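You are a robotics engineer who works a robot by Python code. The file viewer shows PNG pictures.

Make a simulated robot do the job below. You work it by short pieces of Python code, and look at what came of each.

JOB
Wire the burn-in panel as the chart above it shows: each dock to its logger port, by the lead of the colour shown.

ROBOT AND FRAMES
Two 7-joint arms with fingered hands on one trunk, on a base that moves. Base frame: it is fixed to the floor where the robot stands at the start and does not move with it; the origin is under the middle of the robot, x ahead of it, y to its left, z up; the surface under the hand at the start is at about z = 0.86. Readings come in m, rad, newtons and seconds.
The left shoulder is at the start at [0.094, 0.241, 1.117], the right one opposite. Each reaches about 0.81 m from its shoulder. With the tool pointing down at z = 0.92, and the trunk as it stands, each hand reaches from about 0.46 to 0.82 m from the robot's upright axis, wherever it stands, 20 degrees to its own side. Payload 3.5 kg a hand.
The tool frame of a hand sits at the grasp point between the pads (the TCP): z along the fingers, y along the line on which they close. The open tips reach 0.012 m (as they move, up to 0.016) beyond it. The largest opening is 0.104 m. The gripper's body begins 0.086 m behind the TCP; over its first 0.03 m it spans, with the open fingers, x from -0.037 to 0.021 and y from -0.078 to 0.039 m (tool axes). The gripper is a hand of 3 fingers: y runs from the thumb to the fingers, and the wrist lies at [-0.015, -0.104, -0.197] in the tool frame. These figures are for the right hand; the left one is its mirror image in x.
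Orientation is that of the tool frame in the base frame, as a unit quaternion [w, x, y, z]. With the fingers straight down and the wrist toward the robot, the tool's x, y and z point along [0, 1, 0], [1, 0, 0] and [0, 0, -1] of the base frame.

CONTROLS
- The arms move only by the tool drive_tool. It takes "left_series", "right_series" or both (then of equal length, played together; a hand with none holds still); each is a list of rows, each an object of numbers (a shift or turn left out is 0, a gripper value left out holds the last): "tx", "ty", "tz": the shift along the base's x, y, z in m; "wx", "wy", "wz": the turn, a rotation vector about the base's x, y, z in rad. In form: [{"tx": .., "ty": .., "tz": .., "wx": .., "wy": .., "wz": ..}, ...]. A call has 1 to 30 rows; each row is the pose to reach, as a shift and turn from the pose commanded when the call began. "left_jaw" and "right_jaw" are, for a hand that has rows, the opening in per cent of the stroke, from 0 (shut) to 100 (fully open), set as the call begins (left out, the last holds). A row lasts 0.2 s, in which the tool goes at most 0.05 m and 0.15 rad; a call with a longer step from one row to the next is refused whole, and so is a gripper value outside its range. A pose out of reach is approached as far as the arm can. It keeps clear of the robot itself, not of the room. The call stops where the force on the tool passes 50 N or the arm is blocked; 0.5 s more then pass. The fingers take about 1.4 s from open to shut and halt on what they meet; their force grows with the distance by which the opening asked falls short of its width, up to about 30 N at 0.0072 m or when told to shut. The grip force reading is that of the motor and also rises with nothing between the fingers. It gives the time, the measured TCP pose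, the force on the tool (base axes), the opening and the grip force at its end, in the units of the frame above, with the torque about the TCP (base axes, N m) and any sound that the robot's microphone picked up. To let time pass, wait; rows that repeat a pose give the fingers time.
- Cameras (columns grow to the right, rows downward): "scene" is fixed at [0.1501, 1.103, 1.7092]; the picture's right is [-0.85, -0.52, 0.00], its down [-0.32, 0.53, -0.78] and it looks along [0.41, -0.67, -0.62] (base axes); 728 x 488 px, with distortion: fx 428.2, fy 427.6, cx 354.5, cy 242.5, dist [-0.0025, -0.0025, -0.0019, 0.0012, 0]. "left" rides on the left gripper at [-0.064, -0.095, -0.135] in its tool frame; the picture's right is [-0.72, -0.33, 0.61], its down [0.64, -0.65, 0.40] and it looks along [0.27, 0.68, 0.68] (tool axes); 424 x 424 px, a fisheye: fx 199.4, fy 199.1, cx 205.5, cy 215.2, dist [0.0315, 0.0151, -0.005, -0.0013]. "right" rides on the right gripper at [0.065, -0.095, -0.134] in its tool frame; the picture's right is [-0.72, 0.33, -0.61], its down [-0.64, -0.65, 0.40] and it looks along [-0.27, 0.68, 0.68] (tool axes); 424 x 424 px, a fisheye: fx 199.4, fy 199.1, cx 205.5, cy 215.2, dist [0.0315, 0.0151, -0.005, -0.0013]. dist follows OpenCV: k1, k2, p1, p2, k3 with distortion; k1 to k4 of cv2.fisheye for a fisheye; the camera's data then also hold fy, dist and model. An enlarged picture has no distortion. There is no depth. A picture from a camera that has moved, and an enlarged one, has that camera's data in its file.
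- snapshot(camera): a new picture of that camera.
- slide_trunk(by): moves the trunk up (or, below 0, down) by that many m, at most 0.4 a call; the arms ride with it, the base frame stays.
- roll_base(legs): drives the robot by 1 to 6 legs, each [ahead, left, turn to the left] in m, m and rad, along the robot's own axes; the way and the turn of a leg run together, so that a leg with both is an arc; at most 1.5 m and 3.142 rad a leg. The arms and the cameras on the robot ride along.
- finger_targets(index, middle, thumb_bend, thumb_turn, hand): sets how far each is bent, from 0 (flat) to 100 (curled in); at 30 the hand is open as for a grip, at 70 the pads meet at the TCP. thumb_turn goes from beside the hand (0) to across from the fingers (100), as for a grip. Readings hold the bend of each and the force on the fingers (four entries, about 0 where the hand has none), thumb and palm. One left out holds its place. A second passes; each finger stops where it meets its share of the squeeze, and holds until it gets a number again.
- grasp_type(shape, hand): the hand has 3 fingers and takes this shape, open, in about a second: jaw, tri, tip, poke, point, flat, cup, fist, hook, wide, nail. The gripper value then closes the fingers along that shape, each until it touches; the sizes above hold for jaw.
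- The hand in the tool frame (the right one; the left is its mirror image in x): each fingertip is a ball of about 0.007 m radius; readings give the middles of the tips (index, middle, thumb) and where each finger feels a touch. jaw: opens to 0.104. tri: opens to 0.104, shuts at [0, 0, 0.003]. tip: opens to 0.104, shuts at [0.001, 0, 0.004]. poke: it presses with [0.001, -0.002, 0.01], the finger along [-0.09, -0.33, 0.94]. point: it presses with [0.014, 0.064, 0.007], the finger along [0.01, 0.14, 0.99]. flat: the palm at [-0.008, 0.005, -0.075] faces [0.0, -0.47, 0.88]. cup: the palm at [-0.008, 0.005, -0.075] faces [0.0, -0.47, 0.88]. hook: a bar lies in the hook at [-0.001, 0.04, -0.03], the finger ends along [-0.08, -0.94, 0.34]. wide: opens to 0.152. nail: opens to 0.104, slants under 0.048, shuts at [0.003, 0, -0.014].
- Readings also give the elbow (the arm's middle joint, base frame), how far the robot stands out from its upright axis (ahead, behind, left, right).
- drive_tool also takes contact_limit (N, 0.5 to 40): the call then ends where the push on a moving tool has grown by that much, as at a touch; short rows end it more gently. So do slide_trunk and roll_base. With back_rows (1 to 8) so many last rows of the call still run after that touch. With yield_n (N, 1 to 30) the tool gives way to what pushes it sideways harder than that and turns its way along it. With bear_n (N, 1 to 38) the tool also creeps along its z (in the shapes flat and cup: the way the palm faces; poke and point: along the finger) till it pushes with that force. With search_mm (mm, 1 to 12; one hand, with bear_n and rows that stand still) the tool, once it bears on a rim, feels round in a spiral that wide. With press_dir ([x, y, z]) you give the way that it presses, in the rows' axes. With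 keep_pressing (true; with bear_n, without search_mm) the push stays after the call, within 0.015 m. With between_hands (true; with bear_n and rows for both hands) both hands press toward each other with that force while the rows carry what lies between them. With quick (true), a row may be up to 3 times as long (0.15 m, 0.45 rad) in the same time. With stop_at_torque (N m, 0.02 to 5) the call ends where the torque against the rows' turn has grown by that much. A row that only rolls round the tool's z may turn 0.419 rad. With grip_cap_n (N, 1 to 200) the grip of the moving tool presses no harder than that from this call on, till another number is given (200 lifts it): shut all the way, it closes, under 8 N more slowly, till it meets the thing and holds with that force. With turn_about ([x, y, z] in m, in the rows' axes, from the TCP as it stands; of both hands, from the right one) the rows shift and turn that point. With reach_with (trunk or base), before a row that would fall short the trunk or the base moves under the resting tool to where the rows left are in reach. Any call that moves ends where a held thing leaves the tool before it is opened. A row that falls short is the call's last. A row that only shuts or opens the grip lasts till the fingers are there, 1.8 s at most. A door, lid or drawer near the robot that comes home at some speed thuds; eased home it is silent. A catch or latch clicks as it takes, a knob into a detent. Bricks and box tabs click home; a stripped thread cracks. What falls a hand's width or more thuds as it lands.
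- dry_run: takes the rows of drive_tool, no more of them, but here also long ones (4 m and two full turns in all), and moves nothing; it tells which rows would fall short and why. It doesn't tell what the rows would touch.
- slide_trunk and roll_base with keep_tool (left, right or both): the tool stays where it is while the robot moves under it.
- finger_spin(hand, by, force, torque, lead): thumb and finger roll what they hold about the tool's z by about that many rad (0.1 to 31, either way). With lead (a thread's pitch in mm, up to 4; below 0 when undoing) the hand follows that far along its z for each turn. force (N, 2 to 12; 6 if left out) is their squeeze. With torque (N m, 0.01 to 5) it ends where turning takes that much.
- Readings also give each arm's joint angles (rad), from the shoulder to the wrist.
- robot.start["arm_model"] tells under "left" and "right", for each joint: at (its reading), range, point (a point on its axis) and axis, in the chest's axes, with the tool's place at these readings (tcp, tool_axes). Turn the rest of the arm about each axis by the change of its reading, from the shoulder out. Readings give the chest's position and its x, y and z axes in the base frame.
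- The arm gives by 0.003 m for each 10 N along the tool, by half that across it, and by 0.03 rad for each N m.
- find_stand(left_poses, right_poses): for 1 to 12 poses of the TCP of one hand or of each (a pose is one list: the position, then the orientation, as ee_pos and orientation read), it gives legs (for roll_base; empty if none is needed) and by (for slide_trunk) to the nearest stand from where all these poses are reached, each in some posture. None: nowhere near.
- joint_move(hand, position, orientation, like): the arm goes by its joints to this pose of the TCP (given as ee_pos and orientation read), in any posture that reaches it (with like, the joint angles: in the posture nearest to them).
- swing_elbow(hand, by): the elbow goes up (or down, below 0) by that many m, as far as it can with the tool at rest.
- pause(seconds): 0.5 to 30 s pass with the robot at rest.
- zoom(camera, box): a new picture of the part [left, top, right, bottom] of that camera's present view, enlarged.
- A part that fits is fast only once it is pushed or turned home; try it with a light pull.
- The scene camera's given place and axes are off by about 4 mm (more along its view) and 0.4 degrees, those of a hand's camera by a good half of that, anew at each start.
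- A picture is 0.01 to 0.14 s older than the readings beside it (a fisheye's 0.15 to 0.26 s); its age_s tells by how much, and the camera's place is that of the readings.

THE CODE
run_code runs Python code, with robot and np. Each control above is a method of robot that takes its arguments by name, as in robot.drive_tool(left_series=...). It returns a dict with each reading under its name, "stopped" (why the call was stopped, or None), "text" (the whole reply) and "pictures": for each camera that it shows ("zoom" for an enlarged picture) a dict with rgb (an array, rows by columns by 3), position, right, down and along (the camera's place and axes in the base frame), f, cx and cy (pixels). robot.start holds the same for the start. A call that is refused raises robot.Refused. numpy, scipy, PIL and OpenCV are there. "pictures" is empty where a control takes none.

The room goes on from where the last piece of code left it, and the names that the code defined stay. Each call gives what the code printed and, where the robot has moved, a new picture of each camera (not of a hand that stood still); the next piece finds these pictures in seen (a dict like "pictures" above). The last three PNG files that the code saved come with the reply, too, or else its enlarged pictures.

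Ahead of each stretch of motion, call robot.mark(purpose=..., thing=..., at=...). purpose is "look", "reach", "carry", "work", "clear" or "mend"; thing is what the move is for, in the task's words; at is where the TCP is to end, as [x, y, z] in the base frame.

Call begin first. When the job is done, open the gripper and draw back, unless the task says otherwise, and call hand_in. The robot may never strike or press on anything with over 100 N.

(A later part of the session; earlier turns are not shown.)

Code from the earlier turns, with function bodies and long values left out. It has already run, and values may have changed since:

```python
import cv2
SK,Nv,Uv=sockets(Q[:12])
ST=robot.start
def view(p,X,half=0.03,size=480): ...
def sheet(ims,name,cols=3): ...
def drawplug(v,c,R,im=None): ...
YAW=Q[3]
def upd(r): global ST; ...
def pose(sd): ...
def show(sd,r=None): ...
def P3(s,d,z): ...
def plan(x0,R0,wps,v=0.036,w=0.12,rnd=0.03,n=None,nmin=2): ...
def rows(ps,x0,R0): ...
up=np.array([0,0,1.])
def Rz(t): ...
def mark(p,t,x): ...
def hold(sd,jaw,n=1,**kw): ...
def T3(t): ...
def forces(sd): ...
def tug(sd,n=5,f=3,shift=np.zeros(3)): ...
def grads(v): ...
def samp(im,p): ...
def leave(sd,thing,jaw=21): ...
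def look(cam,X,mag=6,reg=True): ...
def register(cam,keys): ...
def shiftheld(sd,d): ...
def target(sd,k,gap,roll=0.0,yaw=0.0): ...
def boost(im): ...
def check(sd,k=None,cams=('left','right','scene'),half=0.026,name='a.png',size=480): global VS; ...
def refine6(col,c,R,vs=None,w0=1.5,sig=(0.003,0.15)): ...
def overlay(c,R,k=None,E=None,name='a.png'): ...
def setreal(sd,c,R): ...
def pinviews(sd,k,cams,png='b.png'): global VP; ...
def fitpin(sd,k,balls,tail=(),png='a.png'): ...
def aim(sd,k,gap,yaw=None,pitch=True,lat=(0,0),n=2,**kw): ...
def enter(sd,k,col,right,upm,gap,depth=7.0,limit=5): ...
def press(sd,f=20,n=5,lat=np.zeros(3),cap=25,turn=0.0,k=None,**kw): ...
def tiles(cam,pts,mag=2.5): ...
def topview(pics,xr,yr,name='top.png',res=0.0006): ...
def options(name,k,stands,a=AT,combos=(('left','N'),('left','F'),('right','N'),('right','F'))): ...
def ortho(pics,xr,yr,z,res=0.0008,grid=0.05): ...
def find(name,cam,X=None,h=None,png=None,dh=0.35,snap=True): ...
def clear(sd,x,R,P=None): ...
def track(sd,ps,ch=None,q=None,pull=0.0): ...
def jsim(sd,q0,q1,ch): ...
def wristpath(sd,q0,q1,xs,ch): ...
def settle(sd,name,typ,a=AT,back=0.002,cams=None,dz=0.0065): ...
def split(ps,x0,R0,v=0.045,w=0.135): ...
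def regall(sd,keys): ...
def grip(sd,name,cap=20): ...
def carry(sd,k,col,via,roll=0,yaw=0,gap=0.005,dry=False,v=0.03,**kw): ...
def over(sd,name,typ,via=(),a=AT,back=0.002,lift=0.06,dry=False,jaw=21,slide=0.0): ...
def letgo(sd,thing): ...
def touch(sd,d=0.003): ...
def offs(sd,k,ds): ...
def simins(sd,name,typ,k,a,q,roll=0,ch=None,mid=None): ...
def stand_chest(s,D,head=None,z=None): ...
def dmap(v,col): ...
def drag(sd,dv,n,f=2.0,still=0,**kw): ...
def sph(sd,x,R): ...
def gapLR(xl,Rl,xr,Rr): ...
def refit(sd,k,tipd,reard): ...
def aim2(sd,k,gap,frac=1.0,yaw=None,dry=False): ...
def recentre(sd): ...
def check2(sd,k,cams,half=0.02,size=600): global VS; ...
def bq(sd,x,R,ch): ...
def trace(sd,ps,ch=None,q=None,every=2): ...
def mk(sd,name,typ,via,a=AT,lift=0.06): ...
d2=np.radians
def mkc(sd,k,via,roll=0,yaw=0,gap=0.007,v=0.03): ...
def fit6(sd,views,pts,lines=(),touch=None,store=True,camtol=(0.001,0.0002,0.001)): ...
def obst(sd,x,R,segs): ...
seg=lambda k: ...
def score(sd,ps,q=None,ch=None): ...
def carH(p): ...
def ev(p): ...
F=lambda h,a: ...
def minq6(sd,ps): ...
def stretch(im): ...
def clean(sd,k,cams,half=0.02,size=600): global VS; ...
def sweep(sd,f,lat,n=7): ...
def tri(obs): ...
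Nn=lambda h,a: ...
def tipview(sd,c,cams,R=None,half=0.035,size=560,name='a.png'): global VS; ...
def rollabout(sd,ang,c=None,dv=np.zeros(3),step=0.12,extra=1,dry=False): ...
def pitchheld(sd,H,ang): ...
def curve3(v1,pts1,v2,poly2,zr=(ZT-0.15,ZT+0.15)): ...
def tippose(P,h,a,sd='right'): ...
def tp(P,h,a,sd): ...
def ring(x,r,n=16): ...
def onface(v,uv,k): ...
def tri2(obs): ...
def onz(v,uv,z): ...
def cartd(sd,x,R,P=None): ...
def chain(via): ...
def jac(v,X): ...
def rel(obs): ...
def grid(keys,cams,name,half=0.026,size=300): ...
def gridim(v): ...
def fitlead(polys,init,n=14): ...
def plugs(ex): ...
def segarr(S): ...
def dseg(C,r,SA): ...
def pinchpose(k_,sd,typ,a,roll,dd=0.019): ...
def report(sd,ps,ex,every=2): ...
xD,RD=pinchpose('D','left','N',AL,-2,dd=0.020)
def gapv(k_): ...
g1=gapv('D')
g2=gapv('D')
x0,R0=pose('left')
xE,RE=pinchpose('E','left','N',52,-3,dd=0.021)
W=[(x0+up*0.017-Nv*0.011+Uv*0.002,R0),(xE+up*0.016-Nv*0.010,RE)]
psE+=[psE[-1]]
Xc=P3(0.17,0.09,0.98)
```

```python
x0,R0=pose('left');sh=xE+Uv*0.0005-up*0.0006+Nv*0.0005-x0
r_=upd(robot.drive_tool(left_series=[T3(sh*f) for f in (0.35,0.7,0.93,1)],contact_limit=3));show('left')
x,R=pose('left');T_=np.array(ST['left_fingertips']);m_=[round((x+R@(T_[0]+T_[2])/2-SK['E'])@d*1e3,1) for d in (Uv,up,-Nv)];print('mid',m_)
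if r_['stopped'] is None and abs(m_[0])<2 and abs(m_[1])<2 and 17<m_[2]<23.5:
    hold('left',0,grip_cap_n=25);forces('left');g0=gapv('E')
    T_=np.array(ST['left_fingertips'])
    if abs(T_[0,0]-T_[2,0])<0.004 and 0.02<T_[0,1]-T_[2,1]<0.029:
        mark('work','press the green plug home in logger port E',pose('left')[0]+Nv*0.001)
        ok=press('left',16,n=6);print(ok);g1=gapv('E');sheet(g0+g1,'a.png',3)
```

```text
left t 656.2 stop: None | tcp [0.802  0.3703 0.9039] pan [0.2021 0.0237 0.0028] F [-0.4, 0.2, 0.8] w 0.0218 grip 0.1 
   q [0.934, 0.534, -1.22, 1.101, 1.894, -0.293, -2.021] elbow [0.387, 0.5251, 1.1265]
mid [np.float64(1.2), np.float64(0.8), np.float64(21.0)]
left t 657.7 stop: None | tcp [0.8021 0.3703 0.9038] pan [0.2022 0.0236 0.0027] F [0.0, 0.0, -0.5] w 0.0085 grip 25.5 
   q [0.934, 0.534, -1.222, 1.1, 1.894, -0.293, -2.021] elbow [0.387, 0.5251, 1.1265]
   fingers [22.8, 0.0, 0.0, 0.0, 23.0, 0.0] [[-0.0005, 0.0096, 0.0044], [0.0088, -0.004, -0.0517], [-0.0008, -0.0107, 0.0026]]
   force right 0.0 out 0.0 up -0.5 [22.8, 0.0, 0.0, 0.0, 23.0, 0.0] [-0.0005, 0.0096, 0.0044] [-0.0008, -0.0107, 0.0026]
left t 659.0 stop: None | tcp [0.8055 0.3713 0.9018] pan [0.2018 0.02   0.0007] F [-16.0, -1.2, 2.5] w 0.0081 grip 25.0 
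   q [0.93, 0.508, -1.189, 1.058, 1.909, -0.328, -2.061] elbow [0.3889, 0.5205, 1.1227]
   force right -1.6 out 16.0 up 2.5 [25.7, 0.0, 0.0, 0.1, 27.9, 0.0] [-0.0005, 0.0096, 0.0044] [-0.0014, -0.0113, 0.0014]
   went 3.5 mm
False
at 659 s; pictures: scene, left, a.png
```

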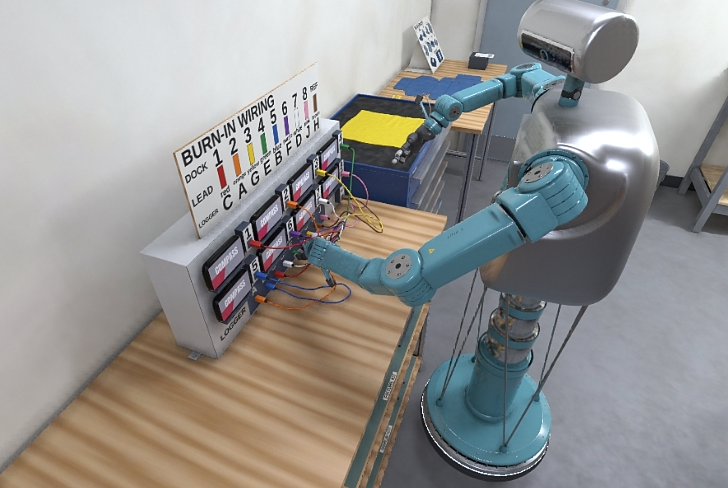

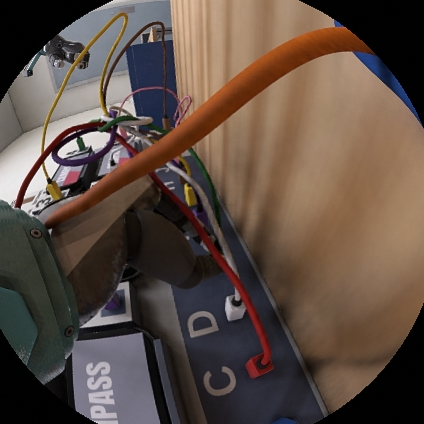

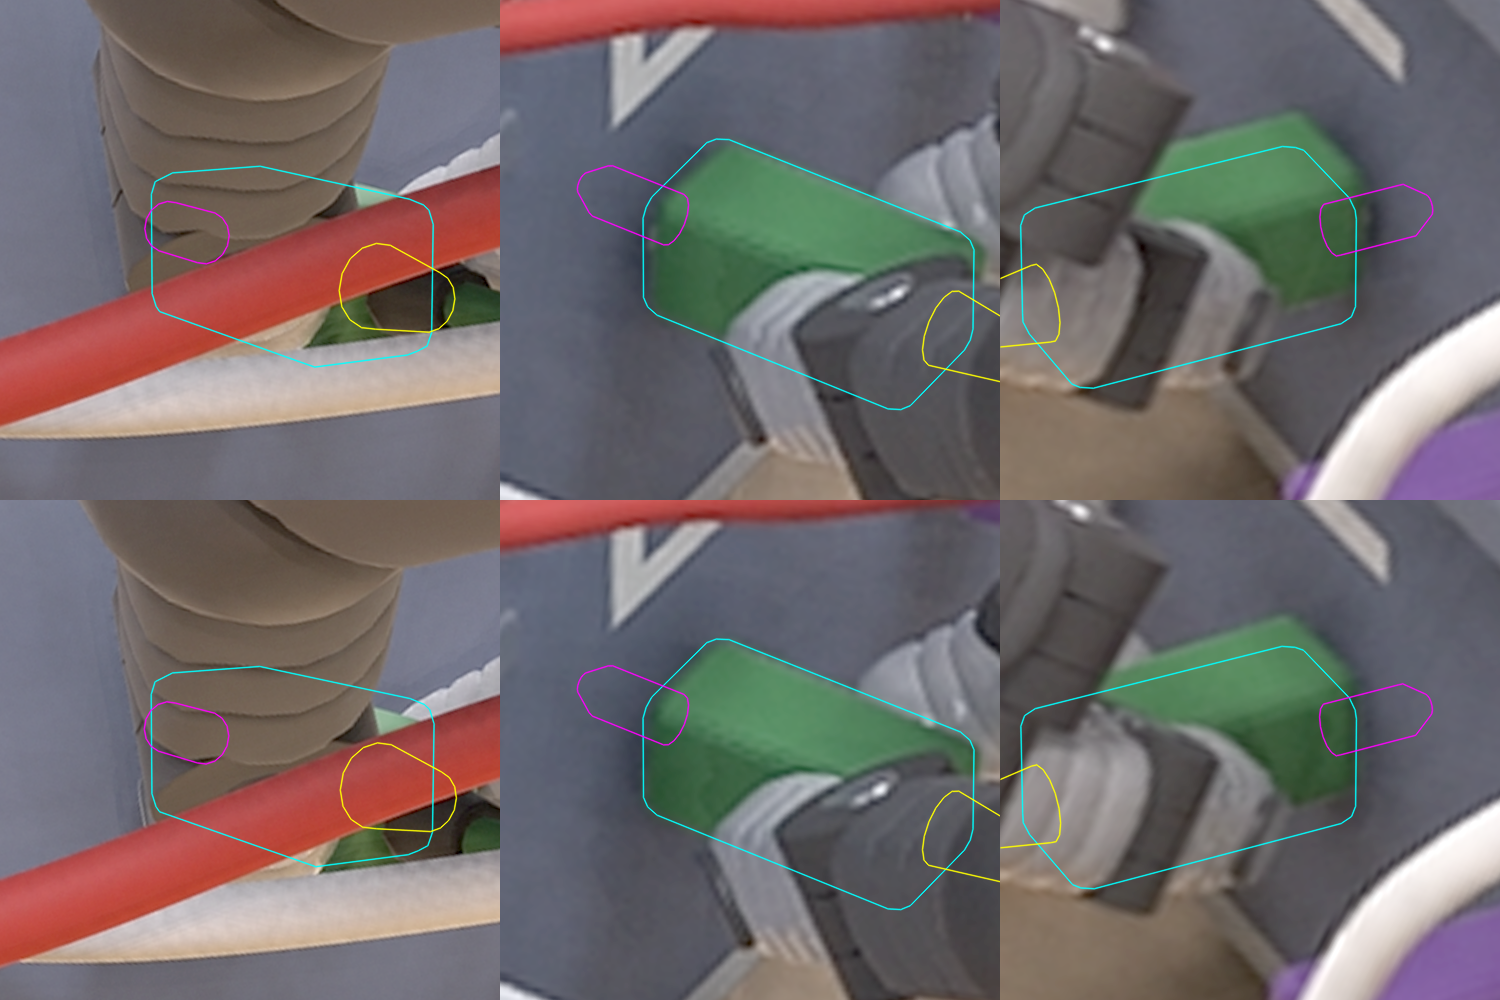

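```python
r_=tug('left',n=4,f=1.5);g2=gapv('E')
x0,R0=pose('left');mark('clear','green plug in logger port E',P3(0.0,0.22,1.03));hold('left',19);forces('left')
sheet(g1+g2,'a.png',3)
x0,R0=pose('left')
Rout=Rz(d2(-15))@RD
W=[(x0+up*0.018-Nv*0.010,R0),(P3(0.135,0.04,0.924),RD),(P3(0.075,0.085,0.955),RD),(P3(0.045,0.17,1.0),RD),(P3(0.02,0.24,1.03),Rout)]
psO=split(plan(x0,R0,W,v=0.025,w=0.12,rnd=0.012),x0,R0);print(len(psO));report('left',psO,'E',2)
print(robot.dry_run(left_series=rows(psO,x0,R0))['text'][:40])
```

```text
left t 660.3 stop: None | tcp [0.8032 0.3716 0.9032] pan [0.2011 0.0222 0.0021] F [5.2, 0.3, -0.6] w 0.0073 grip 24.9 
   q [0.93, 0.536, -1.215, 1.107, 1.878, -0.291, -2.009] elbow [0.3839, 0.5241, 1.126]
   force right 0.6 out -5.2 up -0.6 [23.0, 0.1, 0.0, 0.0, 22.3, 0.0] [-0.0005, 0.0096, 0.0044] [0.001, -0.011, 0.0016]
   mean [1.15, 0.16, 0.31]
left t 662.3 stop: None | tcp [0.8032 0.3716 0.9031] pan [0.2011 0.0222 0.002 ] F [-0.2, 0.5, 0.0] w 0.0216 grip 0.0 
   q [0.93, 0.532, -1.21, 1.101, 1.88, -0.298, -2.014] elbow [0.3839, 0.5241, 1.126]
   fingers [0.1, 0.1, 0.1, 0.0, 0.0, 0.1] [[-0.0007, 0.0163, 0.0039], [0.0095, -0.0039, -0.048], [0.0004, -0.0179, 0.0033]]
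   force right -0.5 out 0.1 up 0.0 [0.1, 0.1, 0.1, 0.0, 0.0, 0.1] [-0.0007, 0.0163, 0.0039] [0.0004, -0.0179, 0.0033]
16
0 [0.201 0.028 0.012] e0.000 m0.98 [ 1.83 -0.26 -1.9 ] red1 -15(8) orange -34(8) redC 12(4) blue5 17(10) purple6 -14(7) low 55(10) plugs 9 pan 16
2 [0.166 0.036 0.022] e0.000 m1.00 [ 1.86 -0.32 -1.9 ] red1 -11(8) orange -22(7) redC 11(4) blue5 31(10) purple6 -4(4) low 66(10) plugs 2 pan 25
4 [0.122 0.05  0.03 ] e0.000 m0.93 [ 1.93 -0.4  -1.96] red1 0(7) orange 0(7) redC 14(1) blue5 29(6) purple6 15(4) low 47(1) plugs 14 pan 23
6 [0.086 0.077 0.048] e0.000 m0.90 [ 1.97 -0.42 -1.96] red1 20(7) orange -4(4) redC 34(0) blue5 11(6) purple6 50(2) low 43(1) plugs 46 pan 51
8 [0.065 0.114 0.069] e0.000 m0.89 [ 1.97 -0.38 -1.91] red1 32(3) orange 11(2) redC 74(0) blue5 14(1) purple6 78(2) low 69(1) plugs 64 pan 79
10 [0.05  0.156 0.091] e0.000 m0.70 [ 1.99 -0.34 -1.88] red1 53(3) orange 43(2) redC 120(0) blue5 31(1) purple6 117(2) low 99(0) plugs 88 pan 120
12 [0.035 0.198 0.111] e0.000 m0.57 [ 2.29 -0.43 -2.2 ] red1 95(0) orange 82(0) redC 168(0) blue5 74(1) purple6 164(0) low 124(0) plugs 124 pan 160
14 [0.022 0.234 0.126] e0.000 m0.32 [ 2.54 -0.59 -2.49] red1 131(0) orange 120(0) redC 209(0) blue5 112(1) purple6 202(0) low 145(0) plugs 158 pan 194
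15 [0.02  0.24  0.129] e0.000 m0.29 [ 2.58 -0.62 -2.53] red1 138(0) orange 127(0) redC 216(0) blue5 118(1) purple6 209(0) low 149(0) plugs 164 pan 199
every row is in reach
left fingertips at
at 662 s; pictures: scene, left, a.png
```

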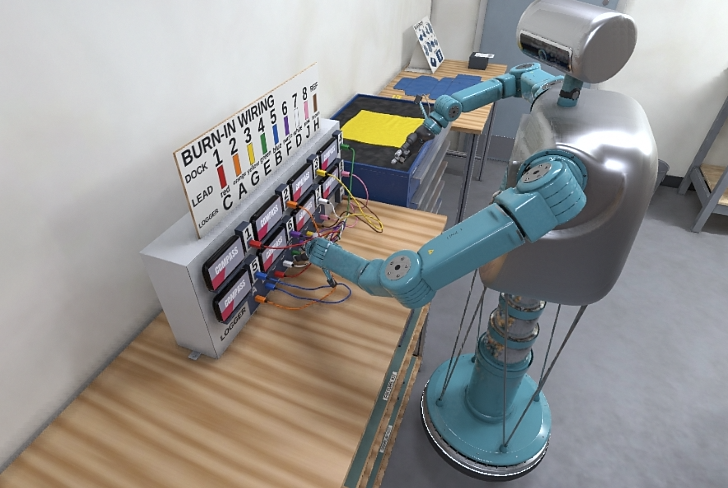

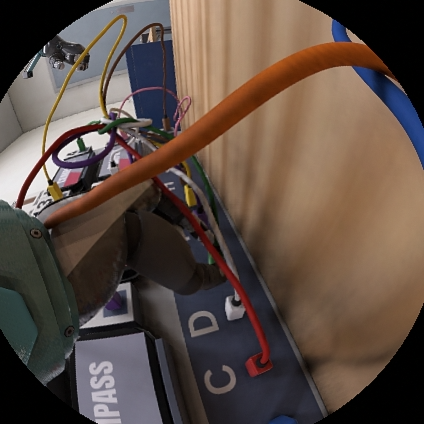

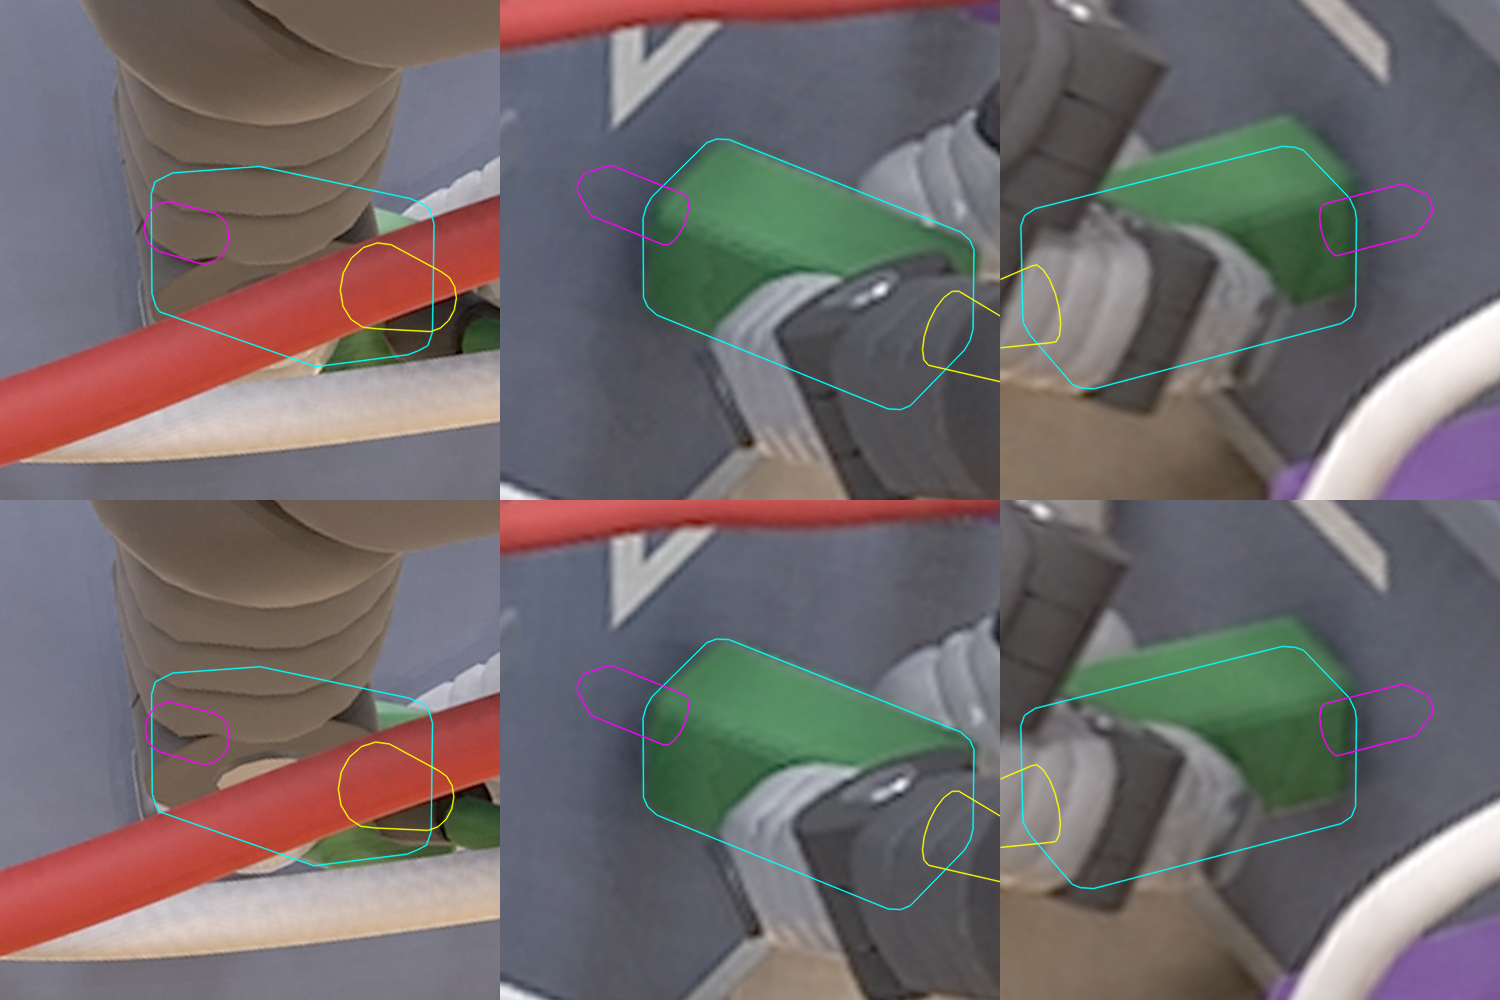

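```python
Rout=Rz(d2(15))@RD
W=[(x0+up*0.018-Nv*0.010,R0),(P3(0.135,0.04,0.924),RD),(P3(0.075,0.085,0.955),RD),(P3(0.06,0.125,0.977),RD)]
psO=split(plan(x0,R0,W,v=0.025,w=0.12,rnd=0.012),x0,R0)
upd(robot.drive_tool(left_series=rows(psO,x0,R0),contact_limit=3));show('left');forces('left')
Xc=P3(0.12,0.12,0.98);sheet([view(look('scene',Xc,mag=3),Xc,0.18,900)['rgb'],view(look('right',Xc,mag=3),Xc,0.18,900)['rgb']],'b.png',2)
```

```text
left t 671.1 stop: None | tcp [0.6737 0.4911 0.9775] pan [0.0607 0.1288 0.0764] F [0.9, 0.3, -1.4] w 0.0216 grip 0.0 
   q [0.846, 1.154, -1.147, 1.693, 1.953, -0.38, -1.883] elbow [0.2614, 0.6434, 1.2005]
   force right -0.1 out -0.9 up -1.4 [0.1, 0.0, 0.1, 0.1, 0.0, 0.1] [-0.0007, 0.0163, 0.0039] [0.0004, -0.0179, 0.0033]
at 671 s; pictures: scene, left, b.png
```

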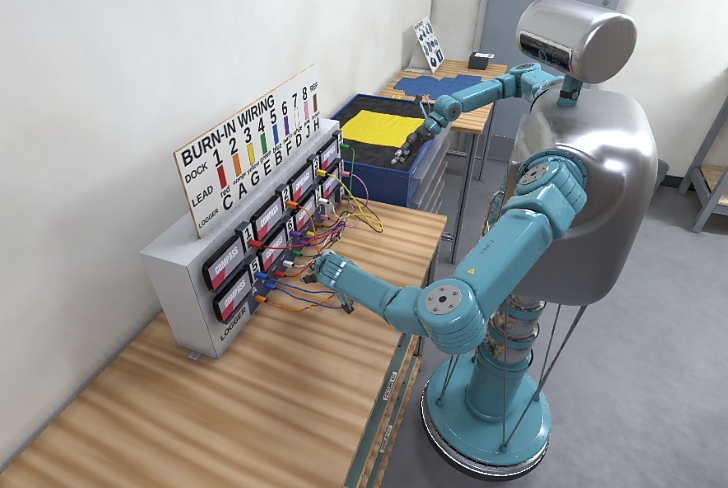

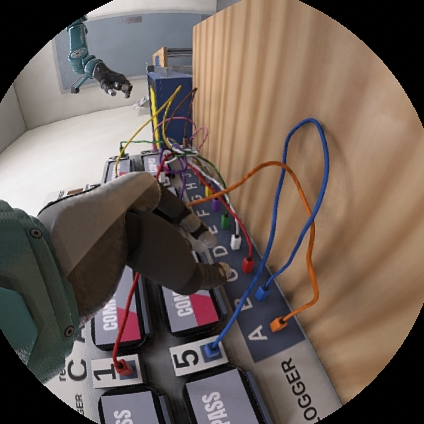

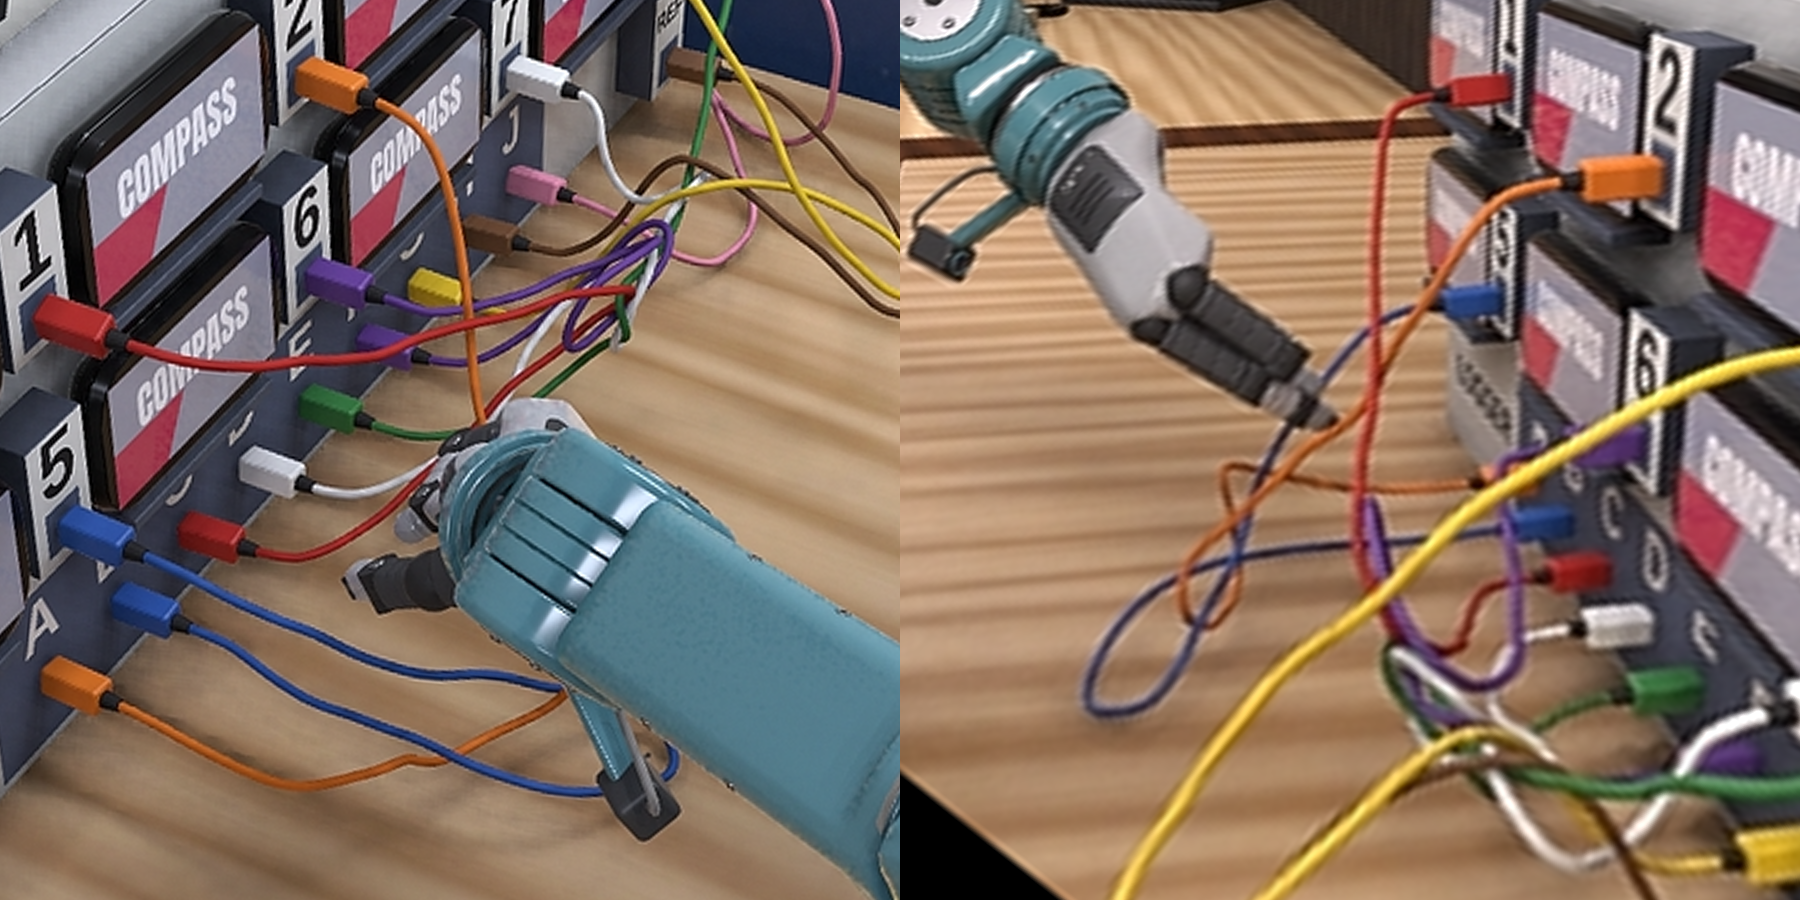

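```python
x0,R0=pose('left');xr,Rr=pose('right')
psL=plan(x0,R0,[(P3(0.0,0.26,1.05),Rout)],n=8)+[(P3(0.0,0.26,1.05),Rout)]*2
psR=plan(xr,Rr,[(xr-Nv*0.025+up*0.02,Rr)],n=8);psR+=[psR[-1]]*2
track('left',psL);track('right',psR)
mark('clear','both hands from the wired panel',psL[-1][0])
upd(robot.drive_tool(left_series=rows(psL,x0,R0),right_series=rows(psR,xr,Rr),left_jaw=60,right_jaw=60));show('left');show('right')
def strip(keys,name):
    ims=[]
    for cm in ('scene','right'):
        for k_ in keys:
            c=SK[k_]-Nv*0.014;v=view(look(cm,c),c,0.024,216);im=drawplug(v,c,Rz(YAW),stretch(v['rgb']));cv2.putText(im,k_,(5,20),cv2.FONT_HERSHEY_SIMPLEX,0.7,(255,255,0),2);ims.append(im)
    return ims
sheet(strip('ABCDEFGHJ','')+strip('12345678R',''),'a.png',9)
ims=[]
for keys in ('ABCDEF','GHJ123','45678R'):
    for k_ in keys:
        c=SK[k_]-Uv*0.005;v=view(look('scene',c),c,0.012,325);im=np.clip((v['rgb']/255.)**0.6*255,0,255).astype(np.uint8)
        ims.append(drawplug(v,SK[k_]-Nv*0.014,Rz(YAW),im))
sheet(ims,'b.png',6)
```

```text
track: err 0.0000 margin 0.21 (end 0.21) elbow z 1.209 panel 0.103 bench 0.125 [ 1.03  1.74 -1.47  2.31  0.73 -0.13 -0.44]
  track: err 0.0000 margin 0.26 (end 0.26) elbow z 1.259 panel 0.163 bench 0.174 [ 1.21  1.41 -1.4   2.25  1.32 -0.62  2.53]
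left t 673.1 stop: None | tcp [0.5335 0.5294 1.0491] pan [-0.0015  0.2601  0.148 ] F [-0.2, 0.5, -0.3] w 0.0629 grip 0.1 
   q [1.016, 1.744, -1.45, 2.302, 0.752, -0.129, -0.459] elbow [0.1283, 0.6549, 1.3146]
right t 673.1 stop: None | tcp [ 0.6629 -0.0136  1.095 ] pan [0.5557 0.2279 0.1939] F [0.0, -0.2, -0.7] w 0.0647 grip 0.0 
   q [1.204, 1.412, -1.386, 2.25, 1.318, -0.63, 2.527] elbow [0.4031, -0.3909, 1.2694]
at 673 s; pictures: scene, right, left, a.png, b.png
```

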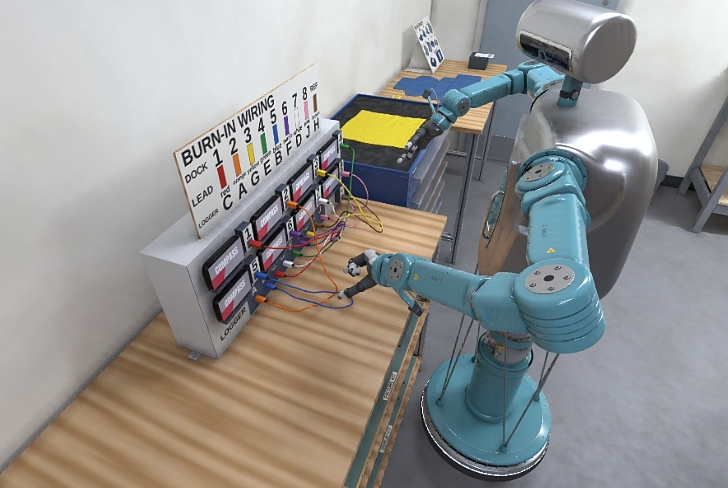

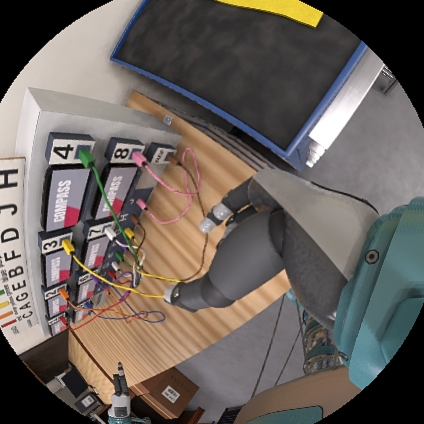

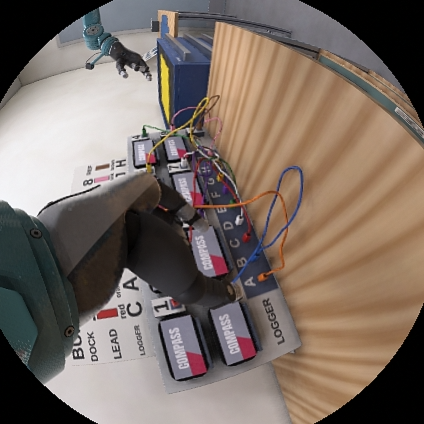

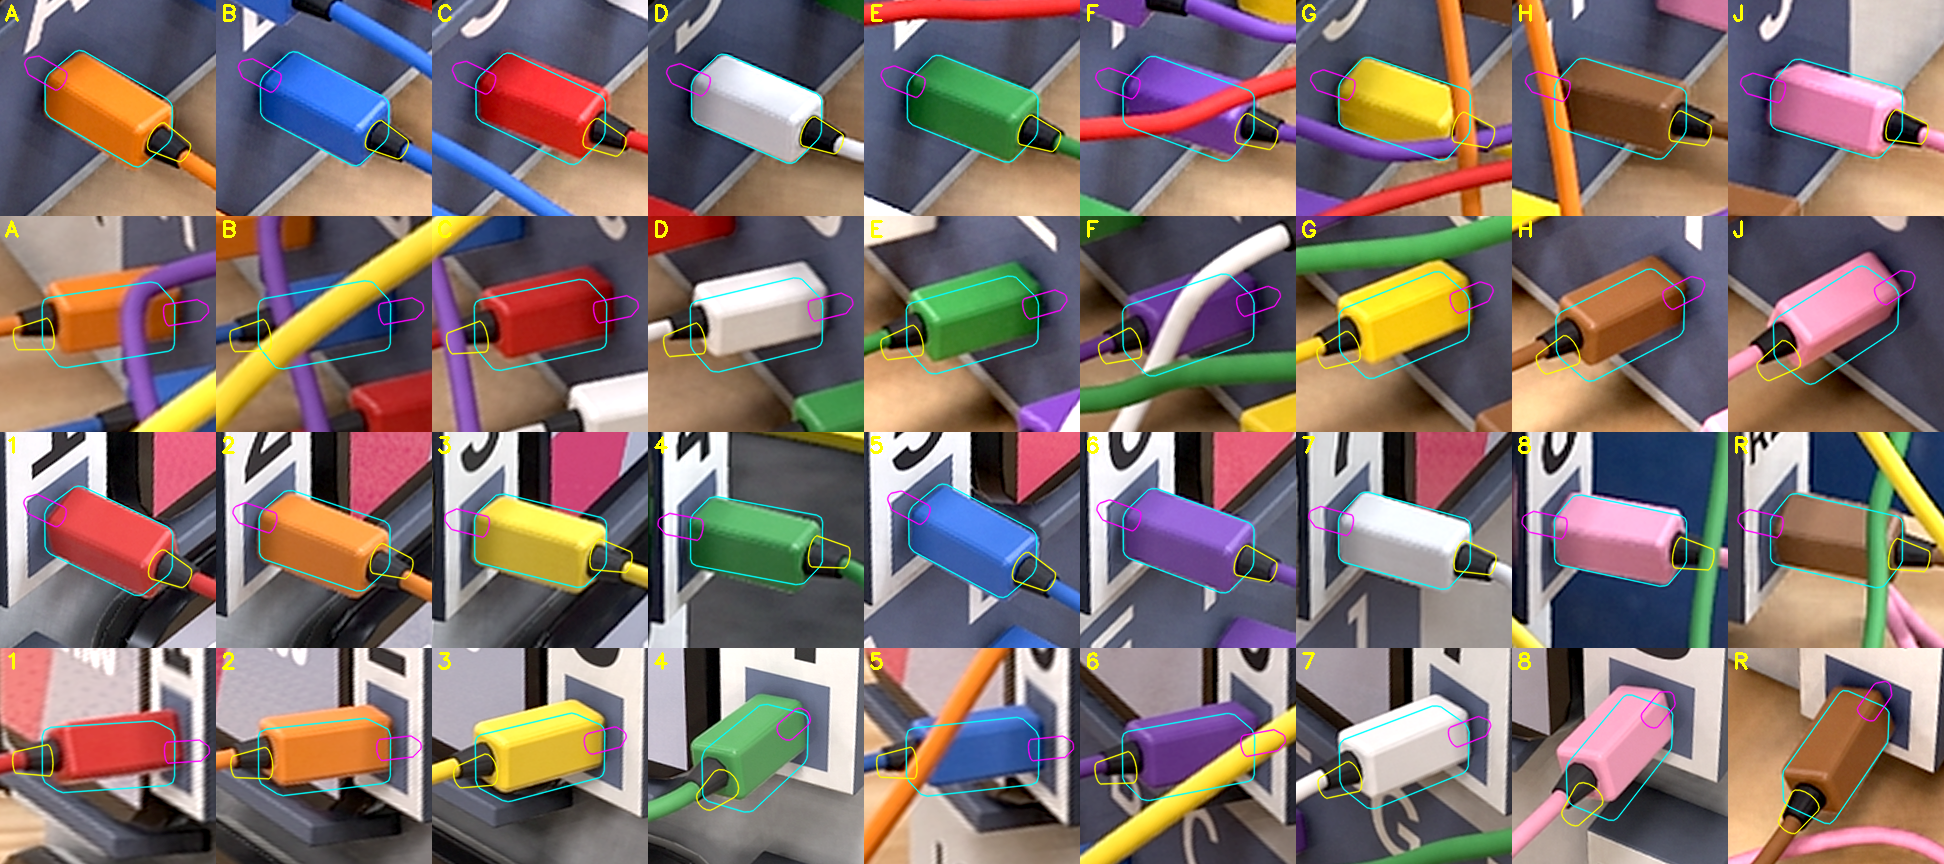

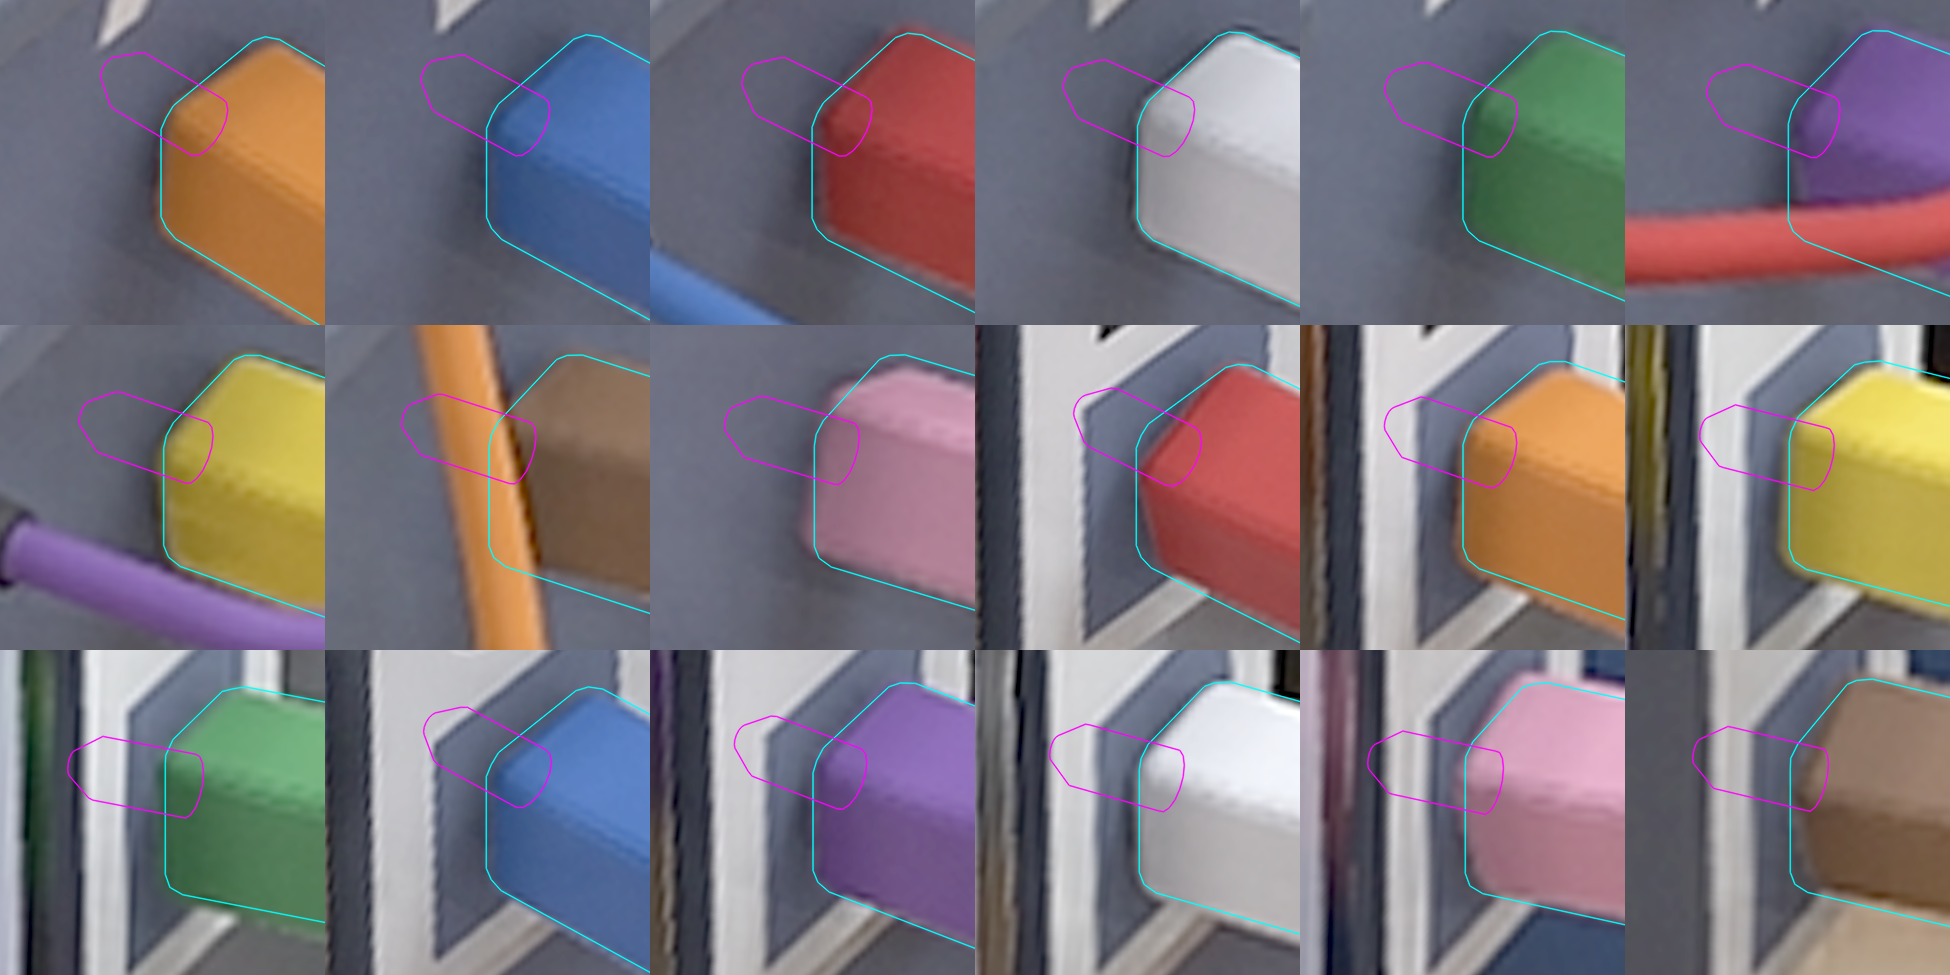

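Request:
hand_in()

```text
Handed in.
```

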